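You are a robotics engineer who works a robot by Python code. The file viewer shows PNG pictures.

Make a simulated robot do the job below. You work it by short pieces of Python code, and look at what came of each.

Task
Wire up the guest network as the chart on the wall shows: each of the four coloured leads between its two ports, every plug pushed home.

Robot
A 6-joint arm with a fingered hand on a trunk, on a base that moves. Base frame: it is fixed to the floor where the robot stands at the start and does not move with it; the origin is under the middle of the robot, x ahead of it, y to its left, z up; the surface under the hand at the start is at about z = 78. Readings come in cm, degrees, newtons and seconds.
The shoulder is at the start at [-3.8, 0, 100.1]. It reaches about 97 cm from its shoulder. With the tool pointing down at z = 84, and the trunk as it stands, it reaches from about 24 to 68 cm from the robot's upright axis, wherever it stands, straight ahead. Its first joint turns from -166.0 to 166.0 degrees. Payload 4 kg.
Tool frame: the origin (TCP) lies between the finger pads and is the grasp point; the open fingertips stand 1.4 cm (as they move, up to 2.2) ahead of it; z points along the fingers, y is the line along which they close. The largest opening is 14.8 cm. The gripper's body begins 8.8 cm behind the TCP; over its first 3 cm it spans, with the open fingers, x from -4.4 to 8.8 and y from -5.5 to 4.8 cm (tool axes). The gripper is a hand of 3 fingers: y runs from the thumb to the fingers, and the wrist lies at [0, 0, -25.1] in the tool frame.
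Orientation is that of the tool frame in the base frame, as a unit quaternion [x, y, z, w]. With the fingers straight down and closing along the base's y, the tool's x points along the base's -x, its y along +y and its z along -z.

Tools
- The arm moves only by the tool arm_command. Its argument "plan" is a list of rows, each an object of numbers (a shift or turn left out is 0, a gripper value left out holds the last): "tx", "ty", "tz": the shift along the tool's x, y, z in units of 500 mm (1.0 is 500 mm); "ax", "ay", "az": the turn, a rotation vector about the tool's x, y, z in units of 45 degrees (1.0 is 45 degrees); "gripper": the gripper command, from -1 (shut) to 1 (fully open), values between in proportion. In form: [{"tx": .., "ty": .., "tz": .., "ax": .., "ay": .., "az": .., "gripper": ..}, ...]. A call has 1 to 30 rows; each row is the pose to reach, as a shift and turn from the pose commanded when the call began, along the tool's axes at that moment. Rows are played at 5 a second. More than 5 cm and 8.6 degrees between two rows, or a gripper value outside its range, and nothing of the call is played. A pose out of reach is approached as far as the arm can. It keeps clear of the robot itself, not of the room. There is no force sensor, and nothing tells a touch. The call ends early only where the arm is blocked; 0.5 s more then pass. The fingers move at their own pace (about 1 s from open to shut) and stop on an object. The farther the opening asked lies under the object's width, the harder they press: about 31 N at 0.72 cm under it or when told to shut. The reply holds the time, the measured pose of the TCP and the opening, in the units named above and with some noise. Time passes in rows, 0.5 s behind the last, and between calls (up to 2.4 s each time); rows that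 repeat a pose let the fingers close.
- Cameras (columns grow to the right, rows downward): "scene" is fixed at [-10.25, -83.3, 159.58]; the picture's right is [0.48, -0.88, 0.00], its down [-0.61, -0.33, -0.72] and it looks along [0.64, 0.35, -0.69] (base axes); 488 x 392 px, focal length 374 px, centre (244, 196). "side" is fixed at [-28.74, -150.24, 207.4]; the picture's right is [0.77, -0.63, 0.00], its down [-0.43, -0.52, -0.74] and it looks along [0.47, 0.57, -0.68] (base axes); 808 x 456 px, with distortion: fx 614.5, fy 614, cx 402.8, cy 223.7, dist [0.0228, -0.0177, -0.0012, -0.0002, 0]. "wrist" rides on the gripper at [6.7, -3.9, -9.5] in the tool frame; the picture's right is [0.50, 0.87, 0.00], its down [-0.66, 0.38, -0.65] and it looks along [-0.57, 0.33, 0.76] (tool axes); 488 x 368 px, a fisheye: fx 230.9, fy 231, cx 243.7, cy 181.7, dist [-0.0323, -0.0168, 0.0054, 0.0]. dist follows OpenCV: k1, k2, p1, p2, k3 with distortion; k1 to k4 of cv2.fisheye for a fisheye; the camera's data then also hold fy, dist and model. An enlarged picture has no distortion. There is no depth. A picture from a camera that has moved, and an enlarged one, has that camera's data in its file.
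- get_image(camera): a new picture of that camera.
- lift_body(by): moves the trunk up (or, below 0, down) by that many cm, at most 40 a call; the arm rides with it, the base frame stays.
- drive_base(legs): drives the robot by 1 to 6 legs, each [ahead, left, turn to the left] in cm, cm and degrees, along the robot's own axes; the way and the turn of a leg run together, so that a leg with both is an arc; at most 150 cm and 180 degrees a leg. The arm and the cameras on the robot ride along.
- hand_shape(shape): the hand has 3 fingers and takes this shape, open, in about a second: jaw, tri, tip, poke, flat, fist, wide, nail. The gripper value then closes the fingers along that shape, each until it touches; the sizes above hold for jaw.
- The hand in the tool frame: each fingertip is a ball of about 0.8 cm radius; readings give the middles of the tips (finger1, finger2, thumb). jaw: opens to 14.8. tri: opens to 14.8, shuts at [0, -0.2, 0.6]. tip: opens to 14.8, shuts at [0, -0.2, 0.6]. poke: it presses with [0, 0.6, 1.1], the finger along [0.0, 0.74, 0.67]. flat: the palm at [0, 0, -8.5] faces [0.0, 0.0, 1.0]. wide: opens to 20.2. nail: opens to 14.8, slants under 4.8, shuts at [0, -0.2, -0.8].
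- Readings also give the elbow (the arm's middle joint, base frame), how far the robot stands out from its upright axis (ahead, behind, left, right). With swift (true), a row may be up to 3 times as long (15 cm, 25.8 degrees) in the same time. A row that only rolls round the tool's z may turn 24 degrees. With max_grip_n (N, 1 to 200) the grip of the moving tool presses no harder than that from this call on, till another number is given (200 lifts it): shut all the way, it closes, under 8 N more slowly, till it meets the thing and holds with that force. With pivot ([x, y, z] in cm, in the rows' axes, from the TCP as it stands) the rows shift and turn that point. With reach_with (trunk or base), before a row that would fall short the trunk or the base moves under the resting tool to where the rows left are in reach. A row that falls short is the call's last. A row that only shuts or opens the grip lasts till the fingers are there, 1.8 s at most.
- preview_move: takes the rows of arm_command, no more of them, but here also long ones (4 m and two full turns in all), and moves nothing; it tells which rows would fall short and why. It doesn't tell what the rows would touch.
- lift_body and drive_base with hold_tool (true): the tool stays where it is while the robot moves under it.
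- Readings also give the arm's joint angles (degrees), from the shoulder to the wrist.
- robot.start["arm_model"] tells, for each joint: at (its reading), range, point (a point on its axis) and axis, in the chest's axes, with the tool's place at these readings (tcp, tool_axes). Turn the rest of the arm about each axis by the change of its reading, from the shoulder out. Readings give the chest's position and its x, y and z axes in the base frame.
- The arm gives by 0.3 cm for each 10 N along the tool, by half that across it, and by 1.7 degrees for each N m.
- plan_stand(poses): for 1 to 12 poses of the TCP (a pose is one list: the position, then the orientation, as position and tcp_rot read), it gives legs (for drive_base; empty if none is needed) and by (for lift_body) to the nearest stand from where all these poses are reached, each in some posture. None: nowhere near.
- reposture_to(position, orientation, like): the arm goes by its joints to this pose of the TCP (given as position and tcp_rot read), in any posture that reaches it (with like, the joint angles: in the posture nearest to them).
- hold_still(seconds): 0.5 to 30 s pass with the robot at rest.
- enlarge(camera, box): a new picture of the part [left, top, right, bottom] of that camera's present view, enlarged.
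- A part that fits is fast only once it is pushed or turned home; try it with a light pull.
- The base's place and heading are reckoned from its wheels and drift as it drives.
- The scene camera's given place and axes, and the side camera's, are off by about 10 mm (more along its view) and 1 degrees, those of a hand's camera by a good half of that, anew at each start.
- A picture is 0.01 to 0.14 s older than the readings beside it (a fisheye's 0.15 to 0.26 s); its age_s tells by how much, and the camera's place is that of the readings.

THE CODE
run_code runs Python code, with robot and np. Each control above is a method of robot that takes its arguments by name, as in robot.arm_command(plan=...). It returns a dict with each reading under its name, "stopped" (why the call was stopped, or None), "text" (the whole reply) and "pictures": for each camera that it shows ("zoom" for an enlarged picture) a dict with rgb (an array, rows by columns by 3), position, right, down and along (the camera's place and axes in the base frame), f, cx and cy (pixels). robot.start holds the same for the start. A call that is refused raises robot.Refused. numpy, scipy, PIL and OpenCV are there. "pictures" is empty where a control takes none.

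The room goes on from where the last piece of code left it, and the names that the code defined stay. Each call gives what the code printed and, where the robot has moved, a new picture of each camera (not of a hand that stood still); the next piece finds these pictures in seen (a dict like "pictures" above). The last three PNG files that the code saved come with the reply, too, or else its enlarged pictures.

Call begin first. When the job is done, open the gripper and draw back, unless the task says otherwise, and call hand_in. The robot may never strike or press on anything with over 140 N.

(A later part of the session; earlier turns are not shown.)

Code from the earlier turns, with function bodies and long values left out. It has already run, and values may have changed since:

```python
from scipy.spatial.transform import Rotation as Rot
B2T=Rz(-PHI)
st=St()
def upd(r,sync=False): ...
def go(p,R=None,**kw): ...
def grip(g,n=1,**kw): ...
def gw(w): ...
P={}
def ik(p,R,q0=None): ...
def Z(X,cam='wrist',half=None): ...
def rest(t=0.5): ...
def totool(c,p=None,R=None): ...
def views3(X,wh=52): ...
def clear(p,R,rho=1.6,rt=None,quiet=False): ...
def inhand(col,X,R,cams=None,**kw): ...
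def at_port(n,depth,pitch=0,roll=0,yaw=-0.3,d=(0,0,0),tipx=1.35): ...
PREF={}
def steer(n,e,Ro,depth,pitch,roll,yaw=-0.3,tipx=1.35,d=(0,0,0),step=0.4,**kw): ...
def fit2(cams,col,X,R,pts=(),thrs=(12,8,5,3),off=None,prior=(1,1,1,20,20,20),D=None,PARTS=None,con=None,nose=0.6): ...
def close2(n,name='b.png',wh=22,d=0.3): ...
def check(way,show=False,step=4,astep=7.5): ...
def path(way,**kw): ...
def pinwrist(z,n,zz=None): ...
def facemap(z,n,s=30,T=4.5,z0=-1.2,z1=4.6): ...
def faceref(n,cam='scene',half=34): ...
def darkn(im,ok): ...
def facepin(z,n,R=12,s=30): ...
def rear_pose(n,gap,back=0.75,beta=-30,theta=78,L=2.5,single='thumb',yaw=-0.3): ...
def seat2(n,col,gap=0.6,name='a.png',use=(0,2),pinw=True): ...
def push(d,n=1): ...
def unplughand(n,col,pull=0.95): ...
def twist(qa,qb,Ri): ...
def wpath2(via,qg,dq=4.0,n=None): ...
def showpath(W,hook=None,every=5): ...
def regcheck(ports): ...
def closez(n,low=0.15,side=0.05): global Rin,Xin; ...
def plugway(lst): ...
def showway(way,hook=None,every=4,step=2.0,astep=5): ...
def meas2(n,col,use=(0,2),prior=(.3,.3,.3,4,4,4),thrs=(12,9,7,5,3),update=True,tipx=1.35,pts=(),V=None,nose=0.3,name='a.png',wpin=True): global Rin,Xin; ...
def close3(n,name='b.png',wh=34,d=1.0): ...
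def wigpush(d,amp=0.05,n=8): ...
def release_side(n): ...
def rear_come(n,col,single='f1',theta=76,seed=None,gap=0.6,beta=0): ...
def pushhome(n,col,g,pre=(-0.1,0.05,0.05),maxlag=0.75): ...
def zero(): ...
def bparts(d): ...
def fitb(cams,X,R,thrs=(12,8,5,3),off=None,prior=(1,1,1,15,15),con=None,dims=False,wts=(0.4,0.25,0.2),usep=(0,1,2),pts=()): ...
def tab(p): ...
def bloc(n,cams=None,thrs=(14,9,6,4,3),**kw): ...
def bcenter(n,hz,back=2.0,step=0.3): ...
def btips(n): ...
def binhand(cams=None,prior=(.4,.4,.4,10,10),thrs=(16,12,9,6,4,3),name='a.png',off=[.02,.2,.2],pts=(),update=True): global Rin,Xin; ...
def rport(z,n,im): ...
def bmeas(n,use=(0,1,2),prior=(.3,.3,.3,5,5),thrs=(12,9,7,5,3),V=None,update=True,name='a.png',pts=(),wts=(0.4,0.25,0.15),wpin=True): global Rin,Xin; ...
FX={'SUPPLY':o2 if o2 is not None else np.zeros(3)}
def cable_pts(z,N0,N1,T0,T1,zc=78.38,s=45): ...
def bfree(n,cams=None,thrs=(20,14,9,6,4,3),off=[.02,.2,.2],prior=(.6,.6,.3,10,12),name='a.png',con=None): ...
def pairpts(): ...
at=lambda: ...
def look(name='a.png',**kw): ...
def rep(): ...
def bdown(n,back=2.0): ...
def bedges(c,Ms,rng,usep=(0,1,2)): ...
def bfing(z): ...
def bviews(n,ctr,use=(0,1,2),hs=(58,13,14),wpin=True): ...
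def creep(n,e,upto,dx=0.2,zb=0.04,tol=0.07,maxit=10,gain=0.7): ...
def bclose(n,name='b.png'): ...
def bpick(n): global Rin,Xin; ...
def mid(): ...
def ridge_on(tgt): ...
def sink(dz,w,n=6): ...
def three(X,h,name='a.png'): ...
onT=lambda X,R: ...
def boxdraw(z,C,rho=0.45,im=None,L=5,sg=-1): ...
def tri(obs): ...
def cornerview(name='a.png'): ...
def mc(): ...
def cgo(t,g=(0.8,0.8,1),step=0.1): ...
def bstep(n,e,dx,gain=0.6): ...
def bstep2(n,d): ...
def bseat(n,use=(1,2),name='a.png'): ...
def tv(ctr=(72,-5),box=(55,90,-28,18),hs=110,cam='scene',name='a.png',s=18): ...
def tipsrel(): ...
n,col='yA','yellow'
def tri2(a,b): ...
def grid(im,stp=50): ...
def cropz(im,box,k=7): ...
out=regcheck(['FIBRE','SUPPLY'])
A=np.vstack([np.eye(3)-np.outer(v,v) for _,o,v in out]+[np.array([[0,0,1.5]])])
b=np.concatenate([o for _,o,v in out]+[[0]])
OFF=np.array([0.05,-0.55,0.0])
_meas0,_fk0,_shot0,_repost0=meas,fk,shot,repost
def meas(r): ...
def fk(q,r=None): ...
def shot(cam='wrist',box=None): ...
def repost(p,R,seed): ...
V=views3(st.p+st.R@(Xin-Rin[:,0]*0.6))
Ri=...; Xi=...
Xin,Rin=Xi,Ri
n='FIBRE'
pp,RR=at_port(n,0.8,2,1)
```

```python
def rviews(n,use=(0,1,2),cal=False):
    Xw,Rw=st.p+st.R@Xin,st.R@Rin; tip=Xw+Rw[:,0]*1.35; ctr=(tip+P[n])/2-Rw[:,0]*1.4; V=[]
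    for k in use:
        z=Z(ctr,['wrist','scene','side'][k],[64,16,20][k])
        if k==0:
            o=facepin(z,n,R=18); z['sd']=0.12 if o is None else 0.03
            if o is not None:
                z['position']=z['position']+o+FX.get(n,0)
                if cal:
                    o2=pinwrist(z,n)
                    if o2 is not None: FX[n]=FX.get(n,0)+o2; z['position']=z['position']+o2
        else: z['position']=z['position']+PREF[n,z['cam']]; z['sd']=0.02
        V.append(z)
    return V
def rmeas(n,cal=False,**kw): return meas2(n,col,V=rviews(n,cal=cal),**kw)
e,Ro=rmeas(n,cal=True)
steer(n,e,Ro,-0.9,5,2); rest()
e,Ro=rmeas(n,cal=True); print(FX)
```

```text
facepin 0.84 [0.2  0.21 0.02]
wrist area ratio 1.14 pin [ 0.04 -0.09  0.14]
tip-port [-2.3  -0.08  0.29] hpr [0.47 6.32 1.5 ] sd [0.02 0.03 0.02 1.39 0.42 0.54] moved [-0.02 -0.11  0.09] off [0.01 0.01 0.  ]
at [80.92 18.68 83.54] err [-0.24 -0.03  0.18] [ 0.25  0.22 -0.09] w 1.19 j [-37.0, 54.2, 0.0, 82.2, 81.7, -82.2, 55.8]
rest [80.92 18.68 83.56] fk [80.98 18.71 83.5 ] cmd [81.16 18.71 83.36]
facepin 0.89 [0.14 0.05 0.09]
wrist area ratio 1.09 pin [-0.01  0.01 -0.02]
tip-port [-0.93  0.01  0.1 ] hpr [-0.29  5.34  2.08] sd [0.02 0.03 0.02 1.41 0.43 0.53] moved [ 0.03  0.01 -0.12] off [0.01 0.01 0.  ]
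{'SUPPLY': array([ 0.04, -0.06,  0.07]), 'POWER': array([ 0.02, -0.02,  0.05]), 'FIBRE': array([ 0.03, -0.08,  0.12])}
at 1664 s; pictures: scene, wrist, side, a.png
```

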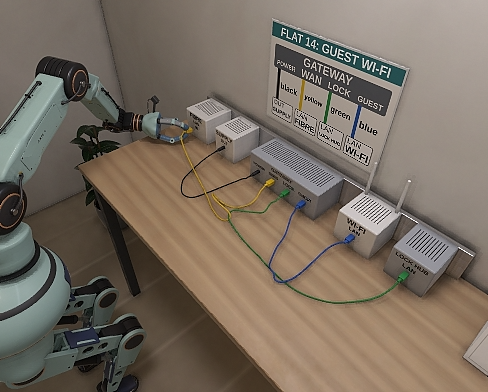

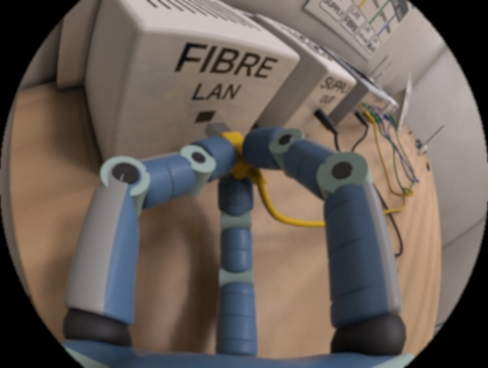

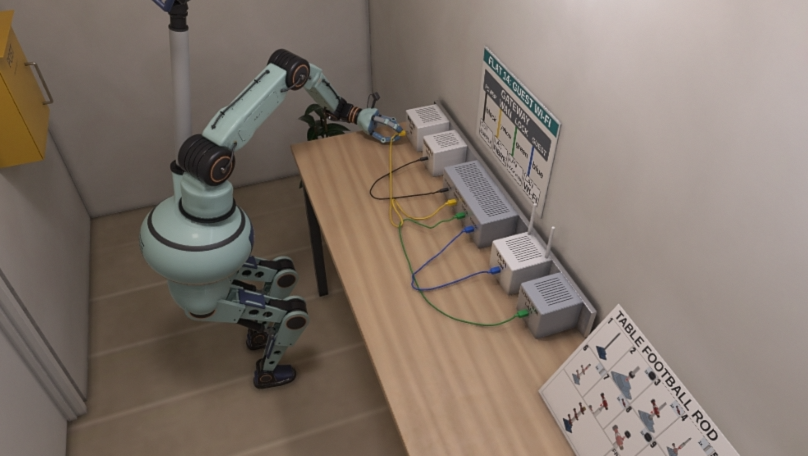

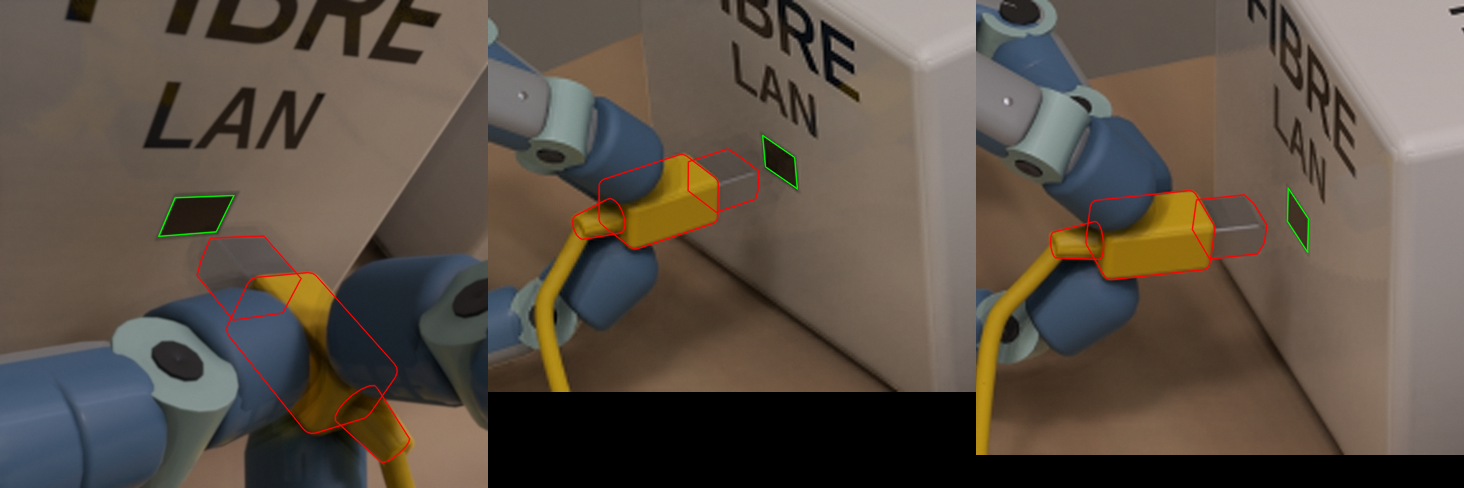

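```python
steer(n,e,Ro,-0.2,4.5,1.5,step=0.2); rest()
e,Ro=rmeas(n); clear(st.p,st.R); close3(n)
```

```text
at [81.72 18.81 83.24] err [-0.16  0.11  0.03] [ 0.09  0.3  -0.03] w 1.19 j [-36.5, 55.7, 0.0, 80.0, 80.8, -82.6, 55.3]
rest [81.72 18.81 83.25] fk [81.8  18.69 83.14] cmd [81.88 18.7  83.21]
facepin 0.89 [0.08 0.05 0.03]
tip-port [-0.08  0.04 -0.11] hpr [-0.11  4.39  1.8 ] sd [0.02 0.03 0.02 1.36 0.4  0.5 ] moved [ 0.04 -0.1   0.02] off [0. 0. 0.]
table: [('f2pip', np.float64(0.42)), ('f2mid', np.float64(1.15)), ('f2lobe', np.float64(1.32)), ('f2dip', np.float64(1.54))] boxes: [('thtip', np.float64(1.79)), ('thdip', np.float64(1.82)), ('thmid', np.float64(2.45))]
at 1666 s; pictures: scene, wrist, side, a.png, b.png
```

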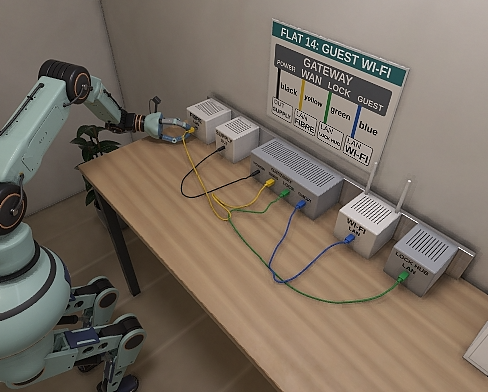

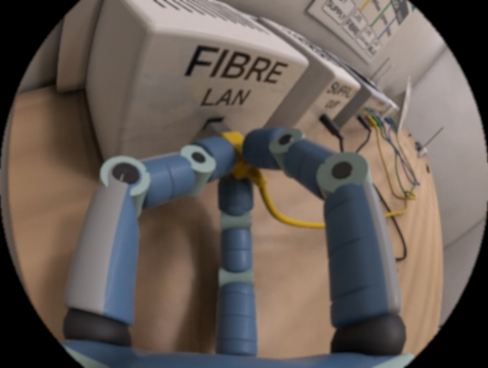

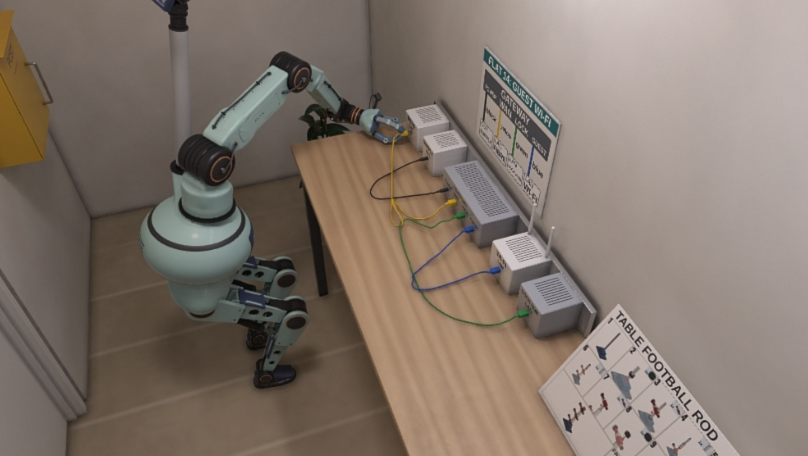

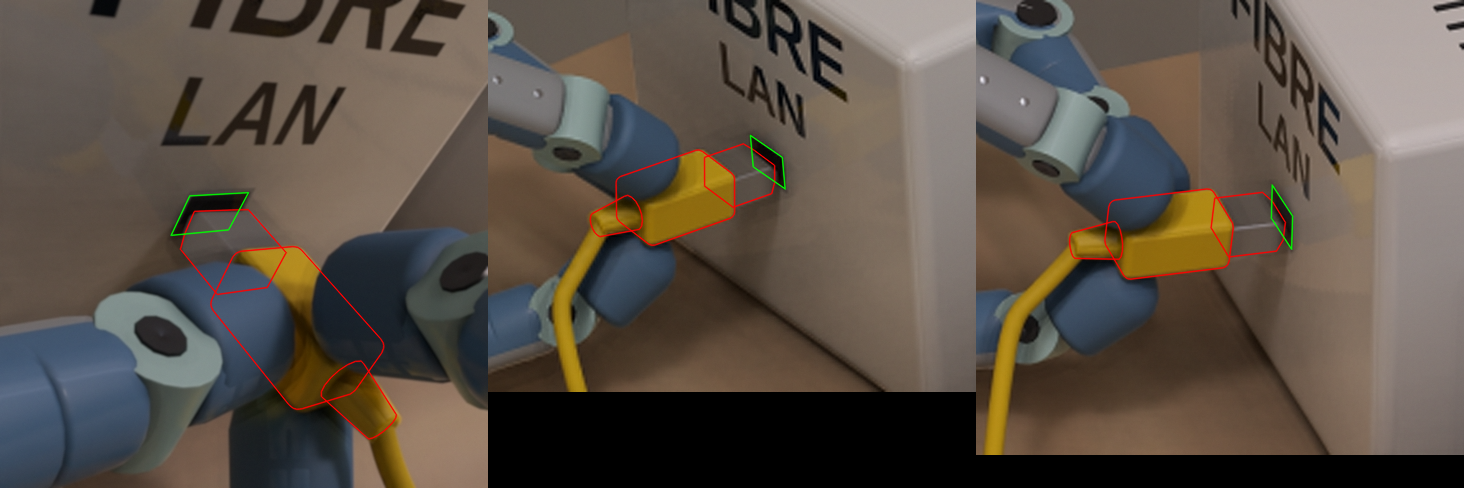

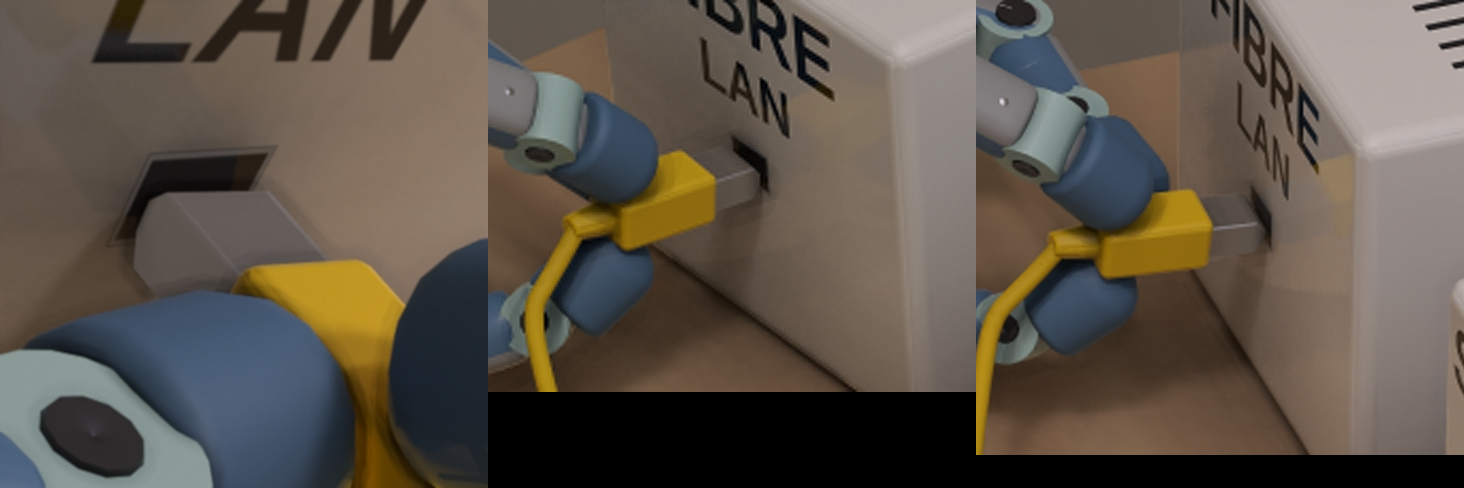

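```python
for k in range(5):
    if abs(e[1])<0.05 and abs(e[2])<0.05: break
    go(st.cp+[0.0,-e[1]*0.8,-e[2]*0.9],step=0.1,quiet=True); upd(robot.hold_still(seconds=0.5)); e,Ro=rmeas(n)
print('aligned',e)
if abs(e[1])<0.06 and abs(e[2])<0.06:
    go(st.cp+[0.35-e[0],-e[1]*0.5,-0.03],step=0.1); upd(robot.hold_still(seconds=0.5)); e,Ro=rmeas(n); print(st.r['fingertips'])
close3(n)
```

```text
facepin 0.88 [0.09 0.06 0.02]
tip-port [-0.03  0.09 -0.17] hpr [0.11 5.28 2.59] sd [0.02 0.03 0.02 1.36 0.41 0.51] moved [ 0.05  0.05 -0.06] off [0. 0. 0.]
facepin 0.90 [0.11 0.01 0.09]
tip-port [-0.1  -0.01 -0.  ] hpr [-0.29  5.24  2.7 ] sd [0.02 0.03 0.02 1.36 0.42 0.52] moved [-0.01  0.05  0.02] off [0.   0.   0.01]
aligned [-0.1  -0.01 -0.  ]
at [82.29 18.6  83.29] err [-0.04  0.   -0.13] [ 0.19  0.37 -0.14] w 1.2 j [-36.2, 55.7, 0.0, 79.3, 80.7, -82.3, 54.6]
facepin 0.88 [0.12 0.06 0.04]
tip-port [ 0.27 -0.    0.01] hpr [1.05 6.34 1.66] sd [0.02 0.03 0.02 1.39 0.41 0.53] moved [-0.27  0.09  0.11] off [0.01 0.   0.  ]
[[1.17, 0.62, 0.55], [-1.33, 0.76, 0.45], [0.05, -0.87, 0.29]]
at 1670 s; pictures: scene, wrist, side, a.png, b.png
```

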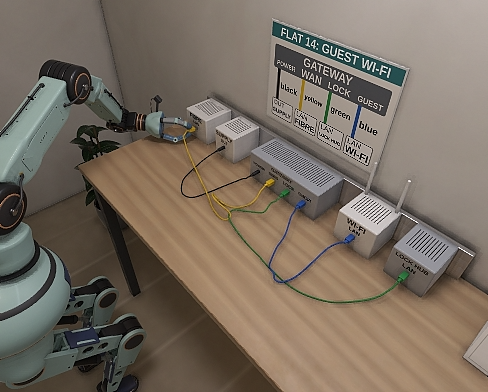

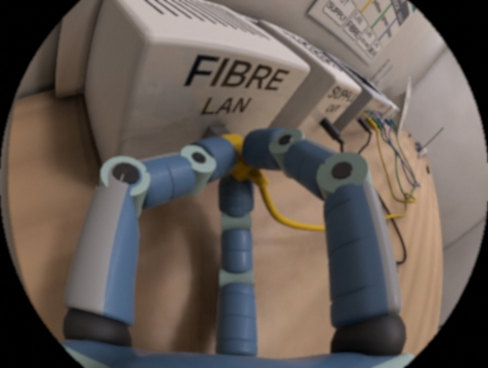

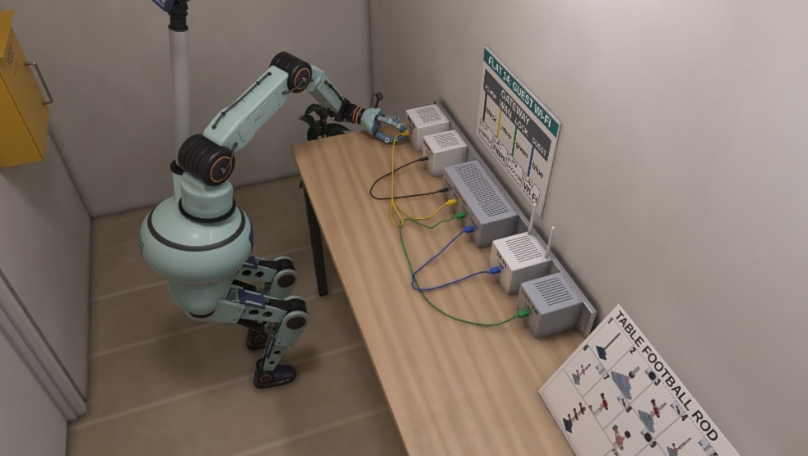

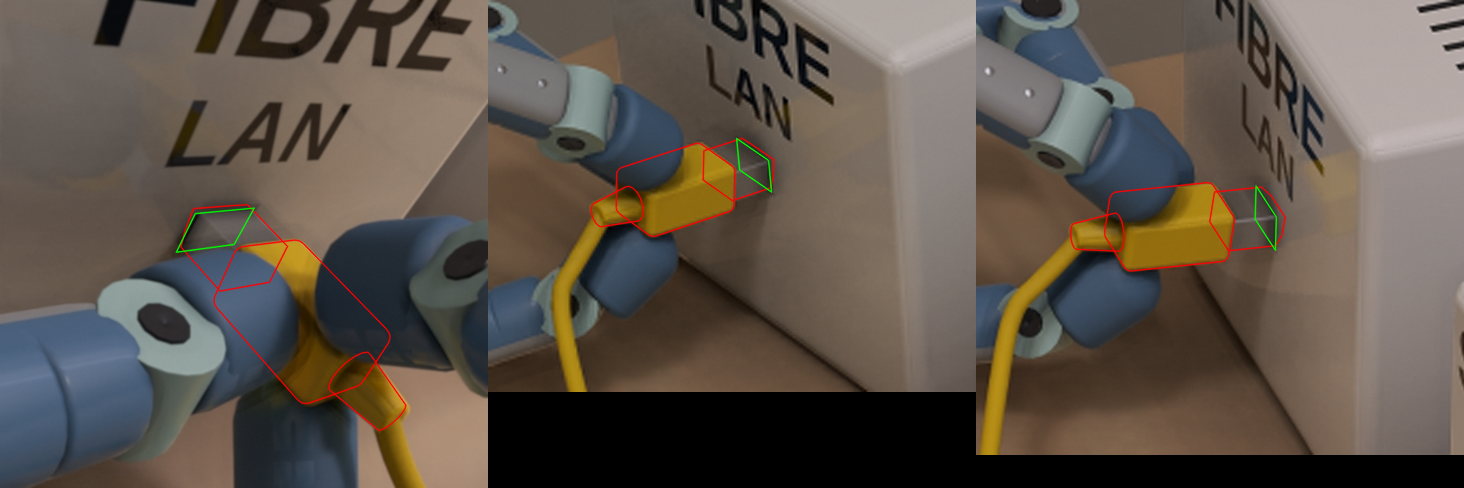

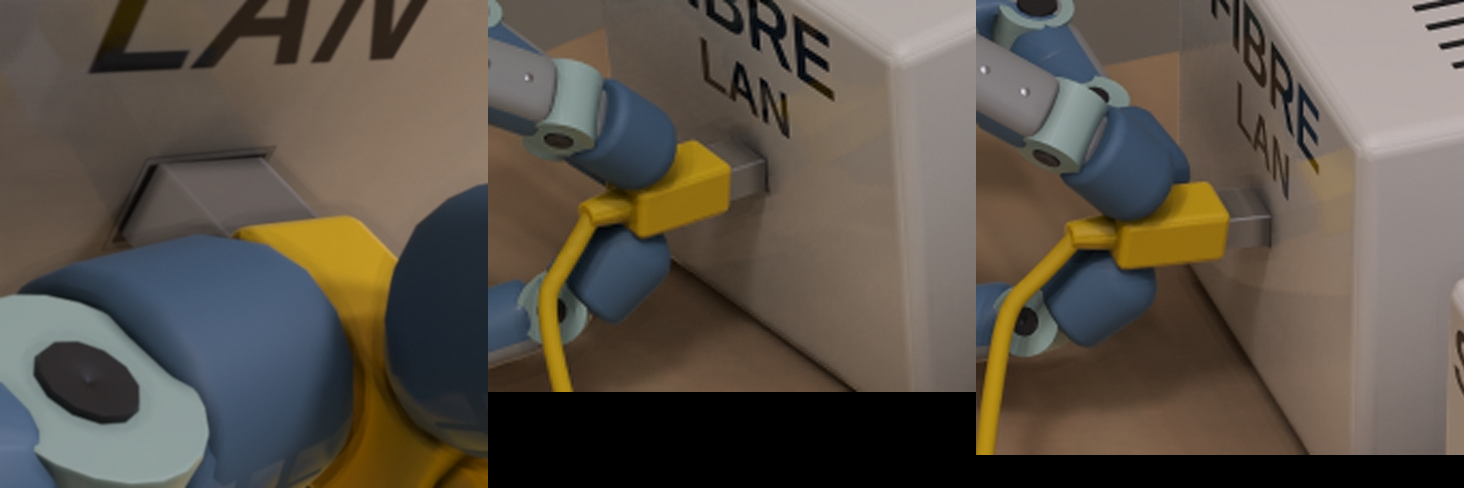

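```python
go(st.cp+[0.12,0.03,-0.27],step=0.08); upd(robot.hold_still(seconds=0.5)); e,Ro=rmeas(n); print(st.r['fingertips']); clear(st.p,st.R)
close3(n)
```

```text
at [82.29 18.74 83.2 ] err [-0.16  0.11  0.05] [ 0.09  0.3  -0.03] w 1.19 j [-36.2, 56.1, 0.0, 78.9, 80.7, -82.3, 54.7]
facepin 0.90 [0.06 0.01 0.05]
tip-port [ 0.28 -0.02  0.02] hpr [-0.24  2.45  1.74] sd [0.02 0.03 0.02 1.45 0.41 0.51] moved [ 0.02 -0.17  0.11] off [0. 0. 0.]
[[1.09, 0.6, 0.55], [-1.25, 0.68, 0.65], [0.05, -0.87, 0.29]]
table: [('f2pip', np.float64(0.36)), ('f2mid', np.float64(1.09)), ('f2lobe', np.float64(1.26)), ('f2dip', np.float64(1.48))] boxes: [('thtip', np.float64(1.21)), ('thdip', np.float64(1.23)), ('thmid', np.float64(1.87))]
at 1672 s; pictures: scene, wrist, side, a.png, b.png
```

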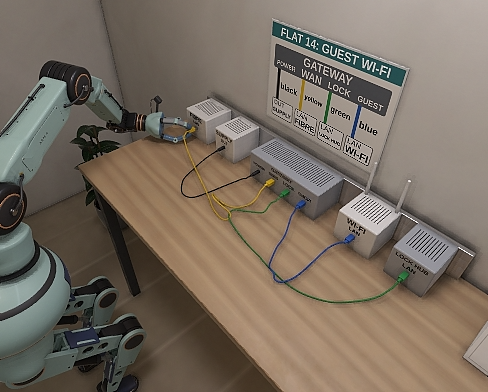

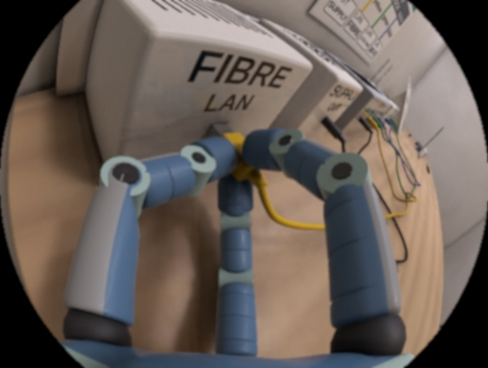

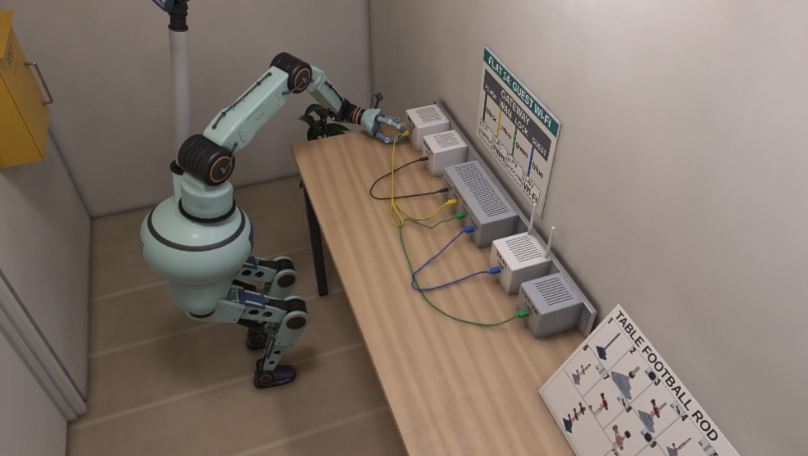

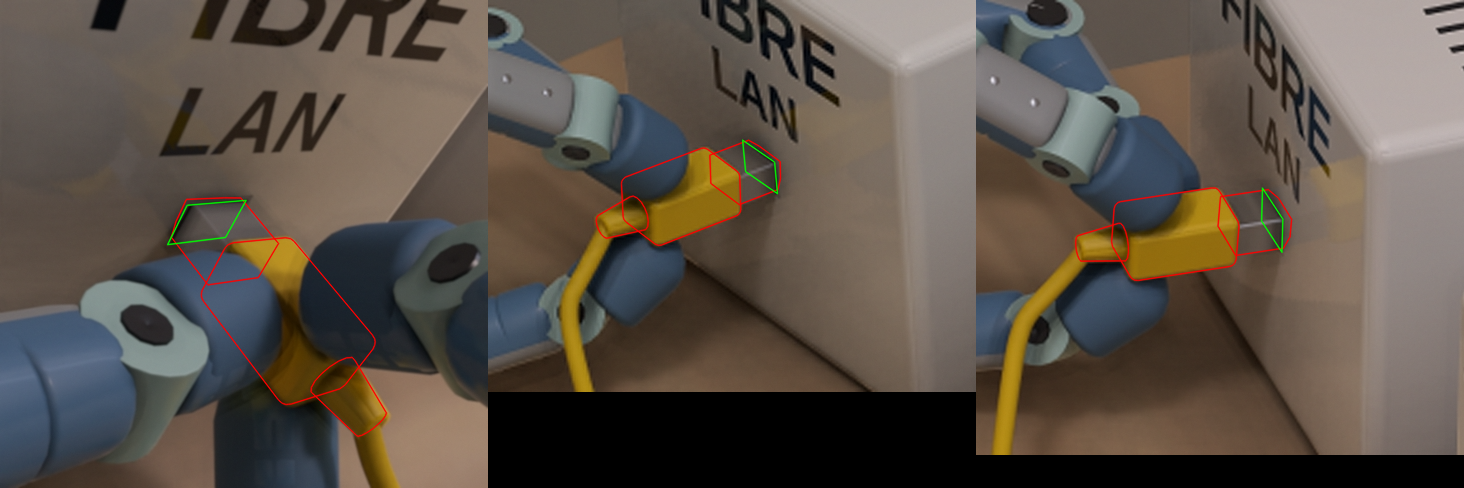

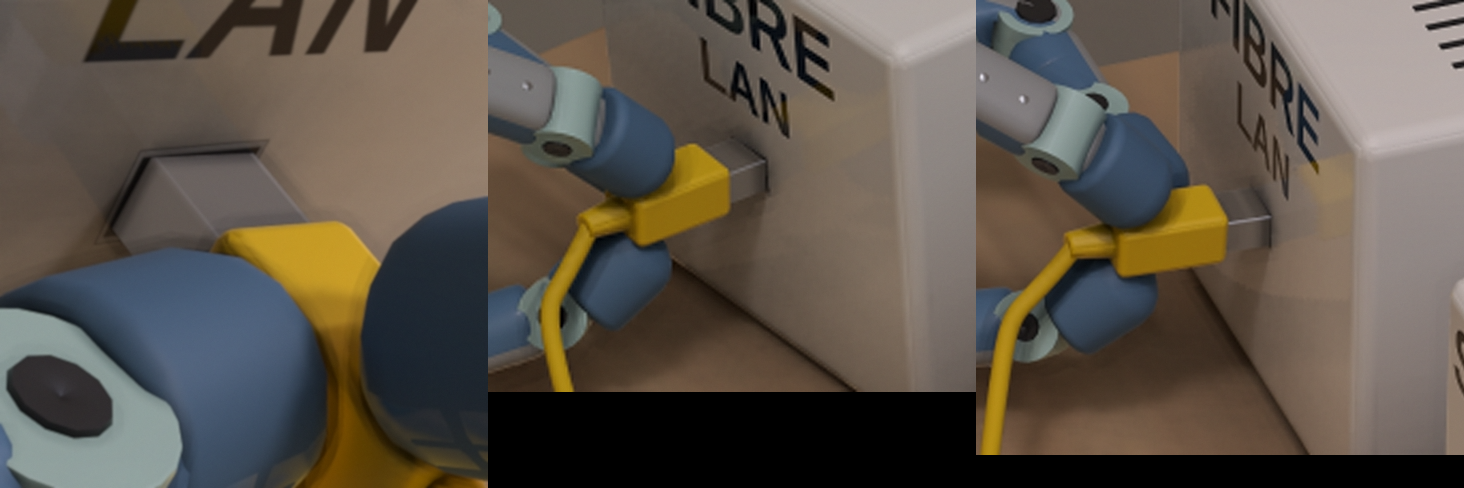

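```python
go(st.cp+[0.03,0,-0.1],step=0.08,quiet=True)
grip(gw(0.8),2,max_grip_n=6)
wigpush(0.5,0.04); upd(robot.hold_still(seconds=0.5))
e,Ro=rmeas(n,thrs=(16,12,9,7,5,3),nose=0.0); tipsrel(); clear(st.p,st.R)
close3(n)
```

```text
grip 1.11 [[1.09, 0.6, 0.55], [-1.29, 0.6, 0.6], [-0.03, -0.86, 0.38]] None
at [82.73 18.59 83.1 ] err [-0.24 -0.03  0.05] [ 0.07  0.23 -0.21] w 1.2 j [-35.9, 56.6, 0.0, 77.9, 80.5, -82.0, 54.2]
[[1.09, 0.6, 0.55], [-1.37, 0.67, 0.65], [0.03, -0.79, 0.35]]
facepin 0.84 [0.15 0.1  0.02]
tip-port [0.73 0.04 0.01] hpr [1.13 0.63 0.53] sd [0.02 0.03 0.03 1.68 0.58 0.69] moved [0.02 0.21 0.08] off [0.03 0.01 0.  ]
tips [[-2.39, 0.26, 1.21], [-2.52, 0.38, -1.24], [-1.63, 1.5, 0.22]]
table: [('f2pip', np.float64(0.26)), ('f2mid', np.float64(0.99)), ('f2lobe', np.float64(1.16)), ('f2dip', np.float64(1.38))] boxes: [('thtip', np.float64(0.77)), ('thdip', np.float64(0.79)), ('thmid', np.float64(1.42))]
at 1676 s; pictures: scene, wrist, side, a.png, b.png
```

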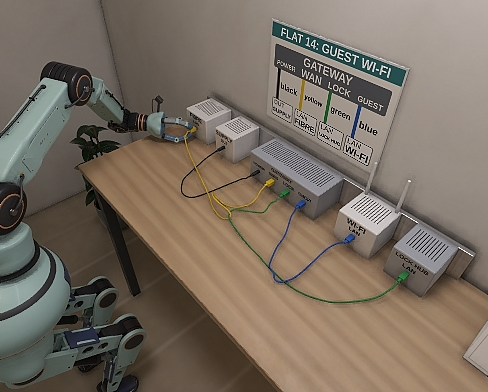

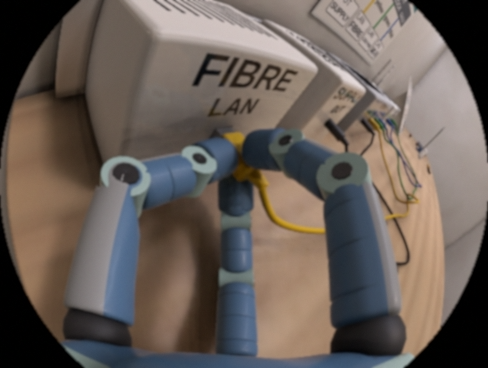

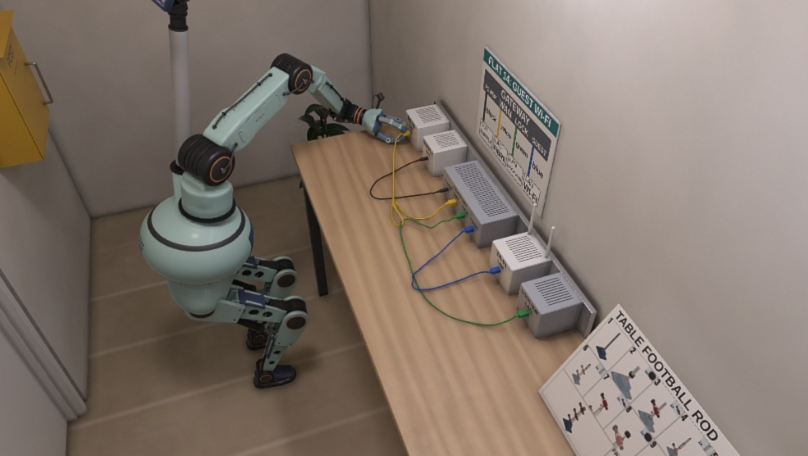

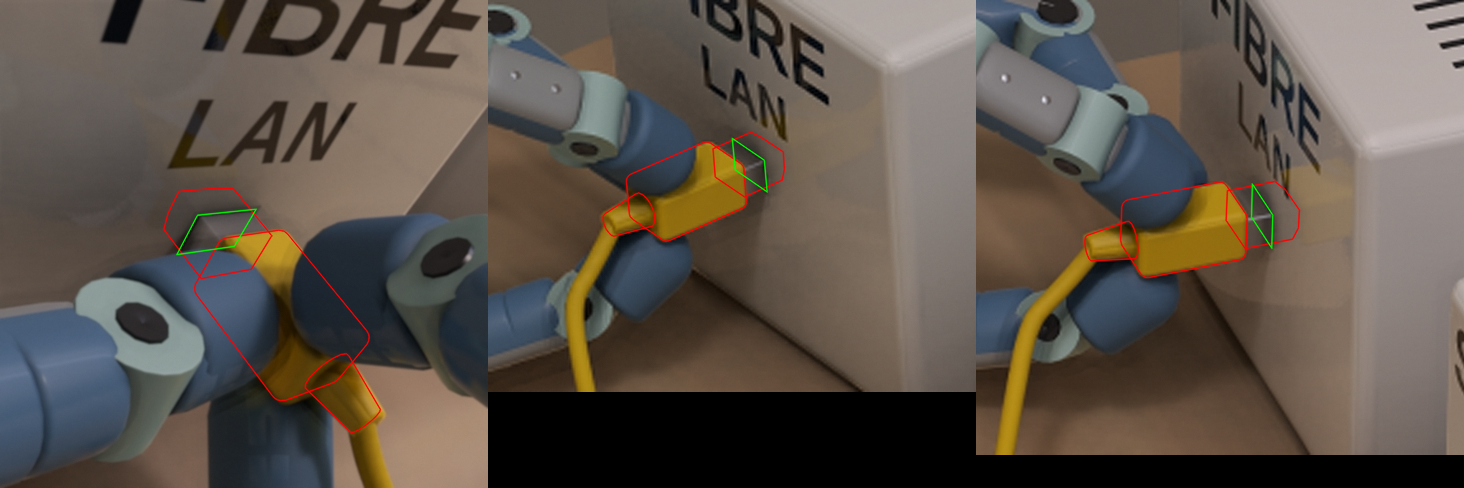

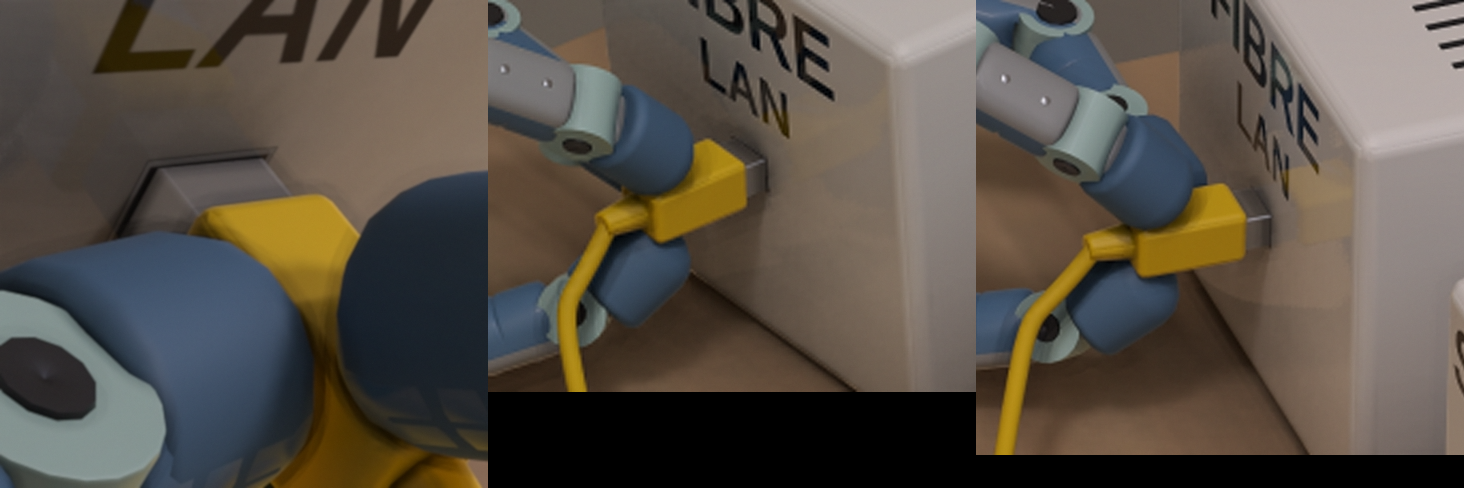

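```python
wigpush(0.3,0.03); upd(robot.hold_still(seconds=0.5))
e,Ro=rmeas(n,thrs=(16,12,9,7,5,3),nose=0.0); tipsrel(); clear(st.p,st.R)
```

```text
at [82.9  18.76 82.95] err [-0.38  0.14 -0.1 ] [ 0.1   0.39 -0.21] w 1.24 j [-35.9, 56.9, 0.0, 77.1, 80.6, -82.0, 53.7]
[[1.08, 0.57, 0.64], [-1.37, 0.67, 0.65], [0.03, -0.79, 0.35]]
facepin 0.87 [ 0.15 -0.01  0.15]
tip-port [0.79 0.03 0.03] hpr [-0.81 -0.49  0.56] sd [0.02 0.04 0.03 1.8  0.61 0.75] moved [-0.11 -0.18  0.17] off [0.02 0.01 0.  ]
tips [[-2.26, 0.36, 1.13], [-2.46, 0.44, -1.33], [-1.72, 1.58, 0.16]]
table: [('f2pip', np.float64(0.13)), ('f2mid', np.float64(0.85)), ('f2lobe', np.float64(1.03)), ('f2dip', np.float64(1.24))] boxes: [('thtip', np.float64(0.6)), ('thdip', np.float64(0.61)), ('thmid', np.float64(1.24))]
at 1678 s; pictures: scene, wrist, side, a.png
```

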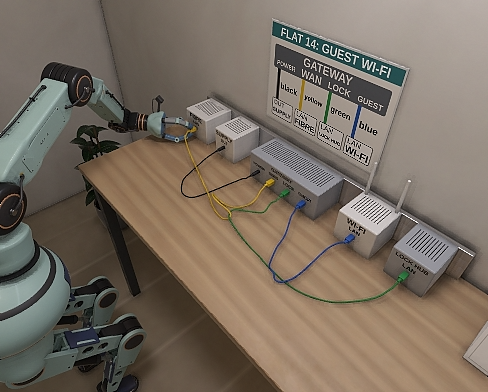

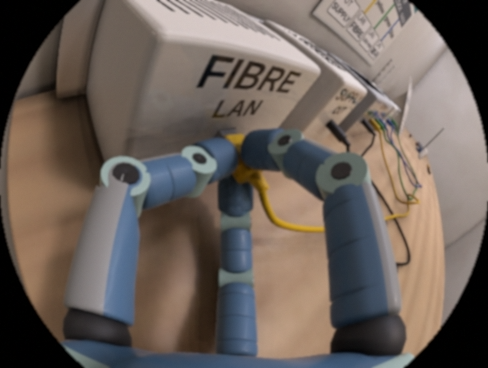

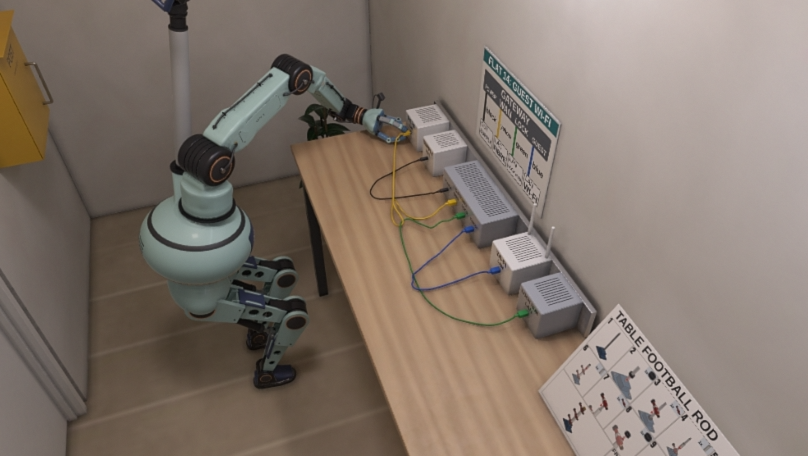

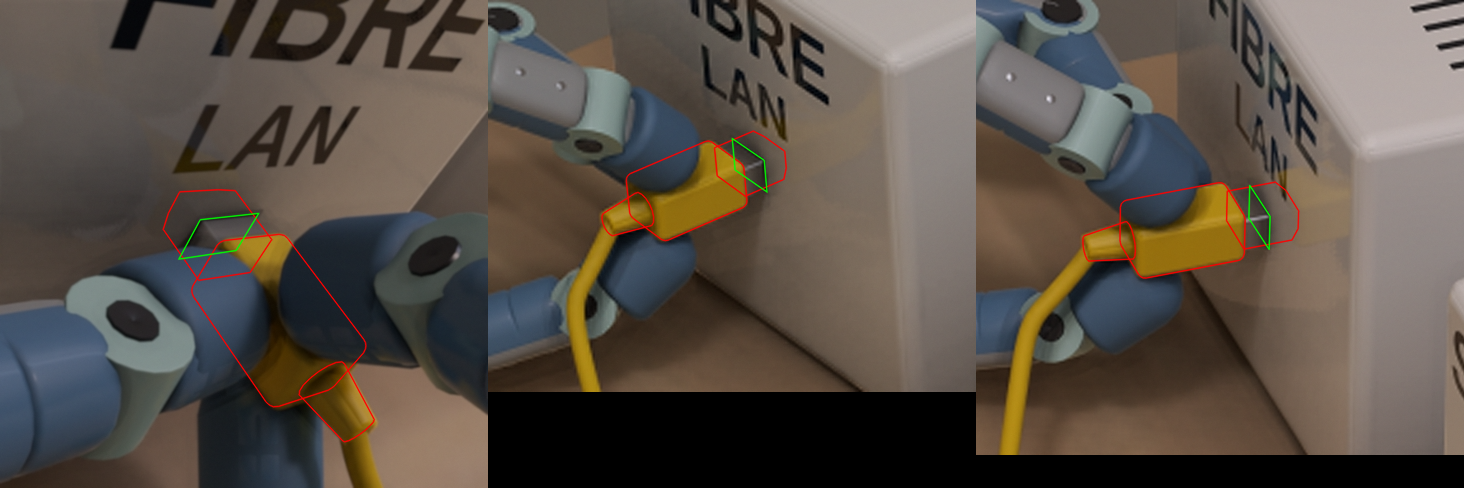

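```python
release_side(n); zero()
g=seat2(n,col,0.58,use=(1,2))
tv(ctr=(76,10),box=(60,90,-15,30),hs=90,s=22,cam='side',name='b.png')
pr,Rr=rear_pose(n,g,0.9,0,76,single='f1')
print(ik(pr,Rr,[-22,39,0,114,25,-63,49]))
showway([(pr+[-2,0,5],Rr)],step=2.5,astep=7.5,every=2)
```

```text
grip 1.77 [[1.44, 0.72, 0.48], [-1.64, 0.8, 0.59], [0.0, -1.33, 0.46]] None
grip 2.14 [[1.65, 0.87, 0.58], [-1.63, 0.85, 0.57], [-0.01, -1.81, 0.53]] None
grip 2.67 [[1.98, 1.08, 0.56], [-1.93, 1.08, 0.62], [-0.01, -2.12, 0.53]] None
at [76.24 22.34 95.2 ] err [-0.02  0.11 -0.07] [-0.14  0.08  0.08] w 2.68 j [-44.2, 39.5, 0.0, 89.1, 88.9, -85.7, 44.4]
FIBRE gap 0.51 hpr [-0.37  0.31 -1.67] off [[-0.01, -0.0, -0.01], [0.01, 0.0, 0.01]]
(array([-22.89,  38.87,   0.  , 115.23,  25.02, -63.56,  49.22]), np.float64(3.897623272964966e-08))
[77. 22. 94.] j [-43.  38.  95.  83. -82.  45.] e 0.0 hpr [ 5.  6. -3.] clear [11.9  8.7] 
[77. 20. 92.] j [-40.  35. 105.  70. -76.  46.] e 0.0 hpr [17. 10. -8.] clear [10.4  7.3] 
[78. 19. 91.] j [-35.  33. 114.  54. -70.  46.] e 0.0 hpr [ 28.  16. -13.] clear [9.1 6.2] 
[79. 18. 89.] j [-28.  31. 119.  37. -64.  47.] e 0.0 hpr [ 38.  22. -16.] clear [8.  5.4] 
[79. 17. 88.] j [-24.  31. 121.  27. -61.  47.] e 0.0 hpr [ 44.  26. -18.] clear [7.4 4.8] 
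rows 8 max jump 9.455370352032439
at 1689 s; pictures: scene, wrist, side, a.png, b.png
```

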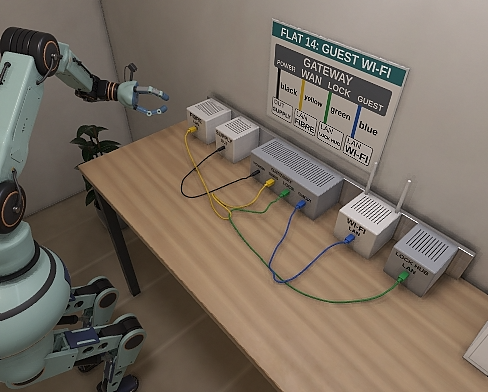

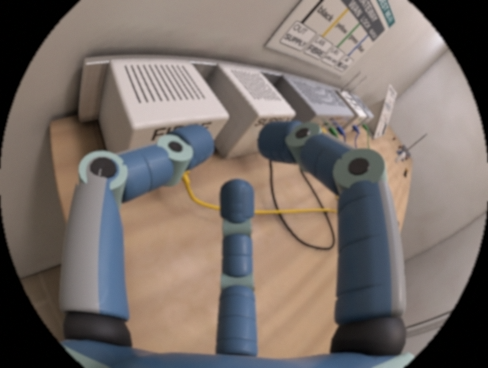

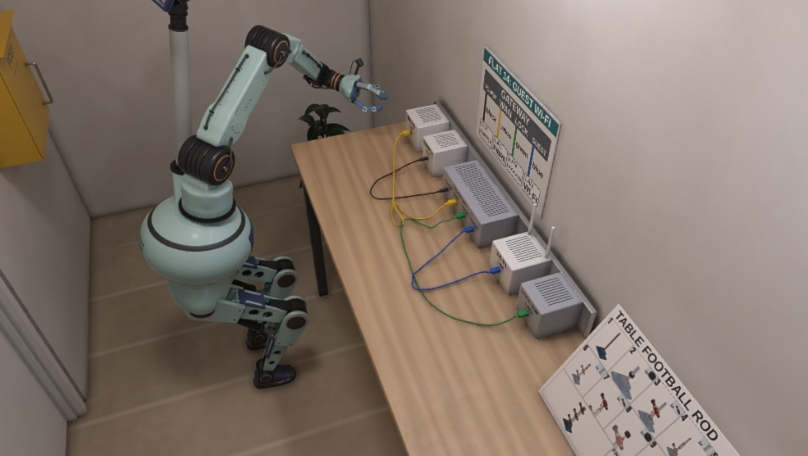

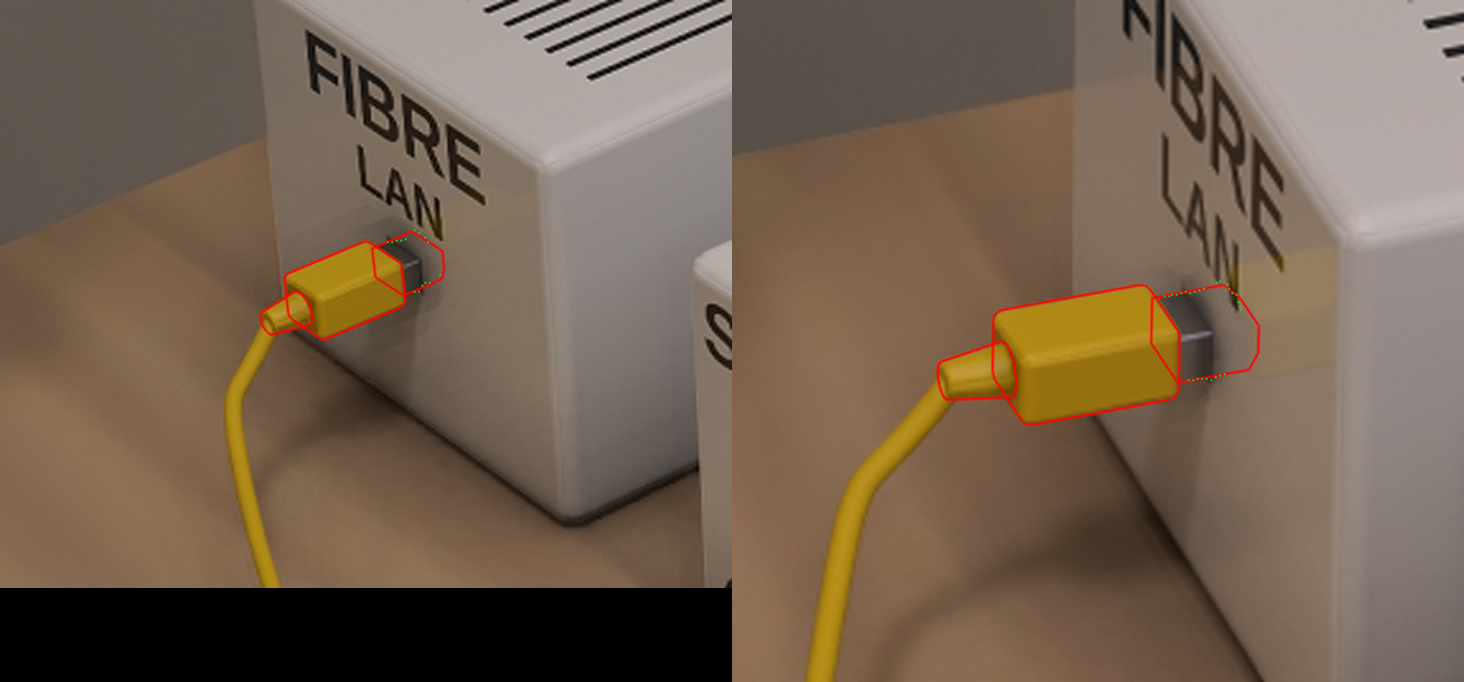

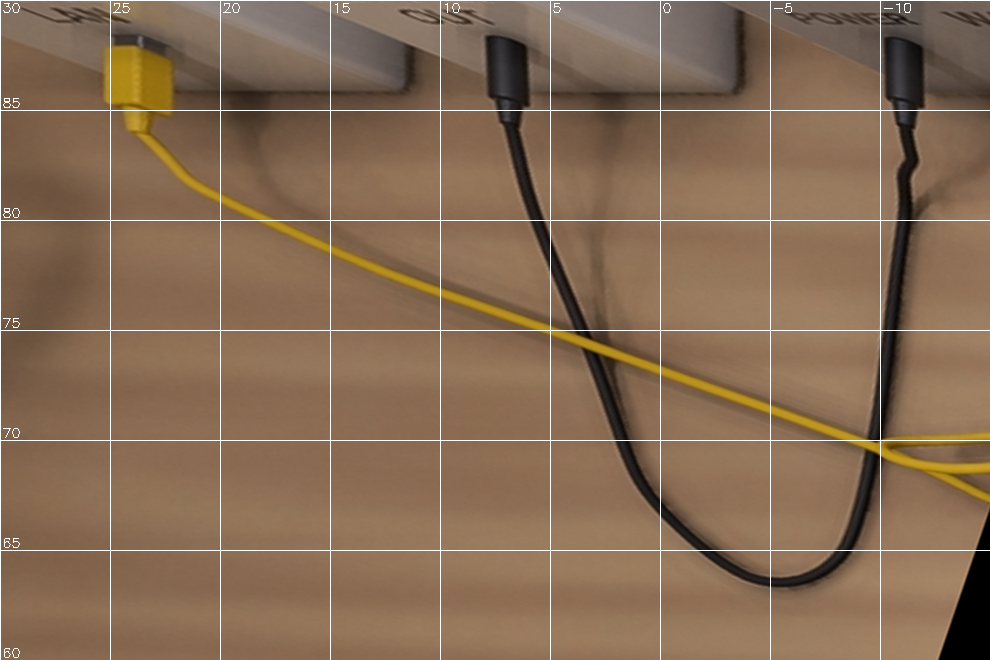

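```python
go(pr+[-3,0,8],Rr,step=2.0,astep=5)
g,c=rear_come(n,col,gap=0.53); zero(); close3(n,d=2.5)
```

```text
at [78.09 17.49 91.  ] err [-0.22  0.04  0.03] [ 0.27  0.05 -0.01] w 2.68 j [-25.3, 25.6, 0.0, 123.5, 28.7, -59.5, 45.8]
table: [('thpip', np.float64(2.28)), ('f2pip', np.float64(2.28)), ('f2dip', np.float64(2.29)), ('thdip', np.float64(2.29))] boxes: [('f1tip', np.float64(2.62)), ('thtip', np.float64(3.42)), ('f2tip', np.float64(3.42))]
at [81.48 17.51 82.95] err [ 0.19  0.06 -0.02] [ 0.27  0.05 -0.01] w 2.68 j [-22.8, 38.9, 0.0, 115.2, 24.8, -63.5, 49.6]
rest [81.46 17.52 82.96] fk [81.32 17.45 82.91] cmd [81.29 17.45 82.97]
facepin 0.75 [0.07 0.12 0.03]
FIBRE gap 0.54 hpr [ 0.81  0.1  -1.5 ] off [[0.03, 0.01, 0.04], [-0.01, -0.01, -0.02]]
tip centre in plug frame [-3.14  0.24  0.02]
at 1695 s; pictures: scene, wrist, side, a.png, b.png
```

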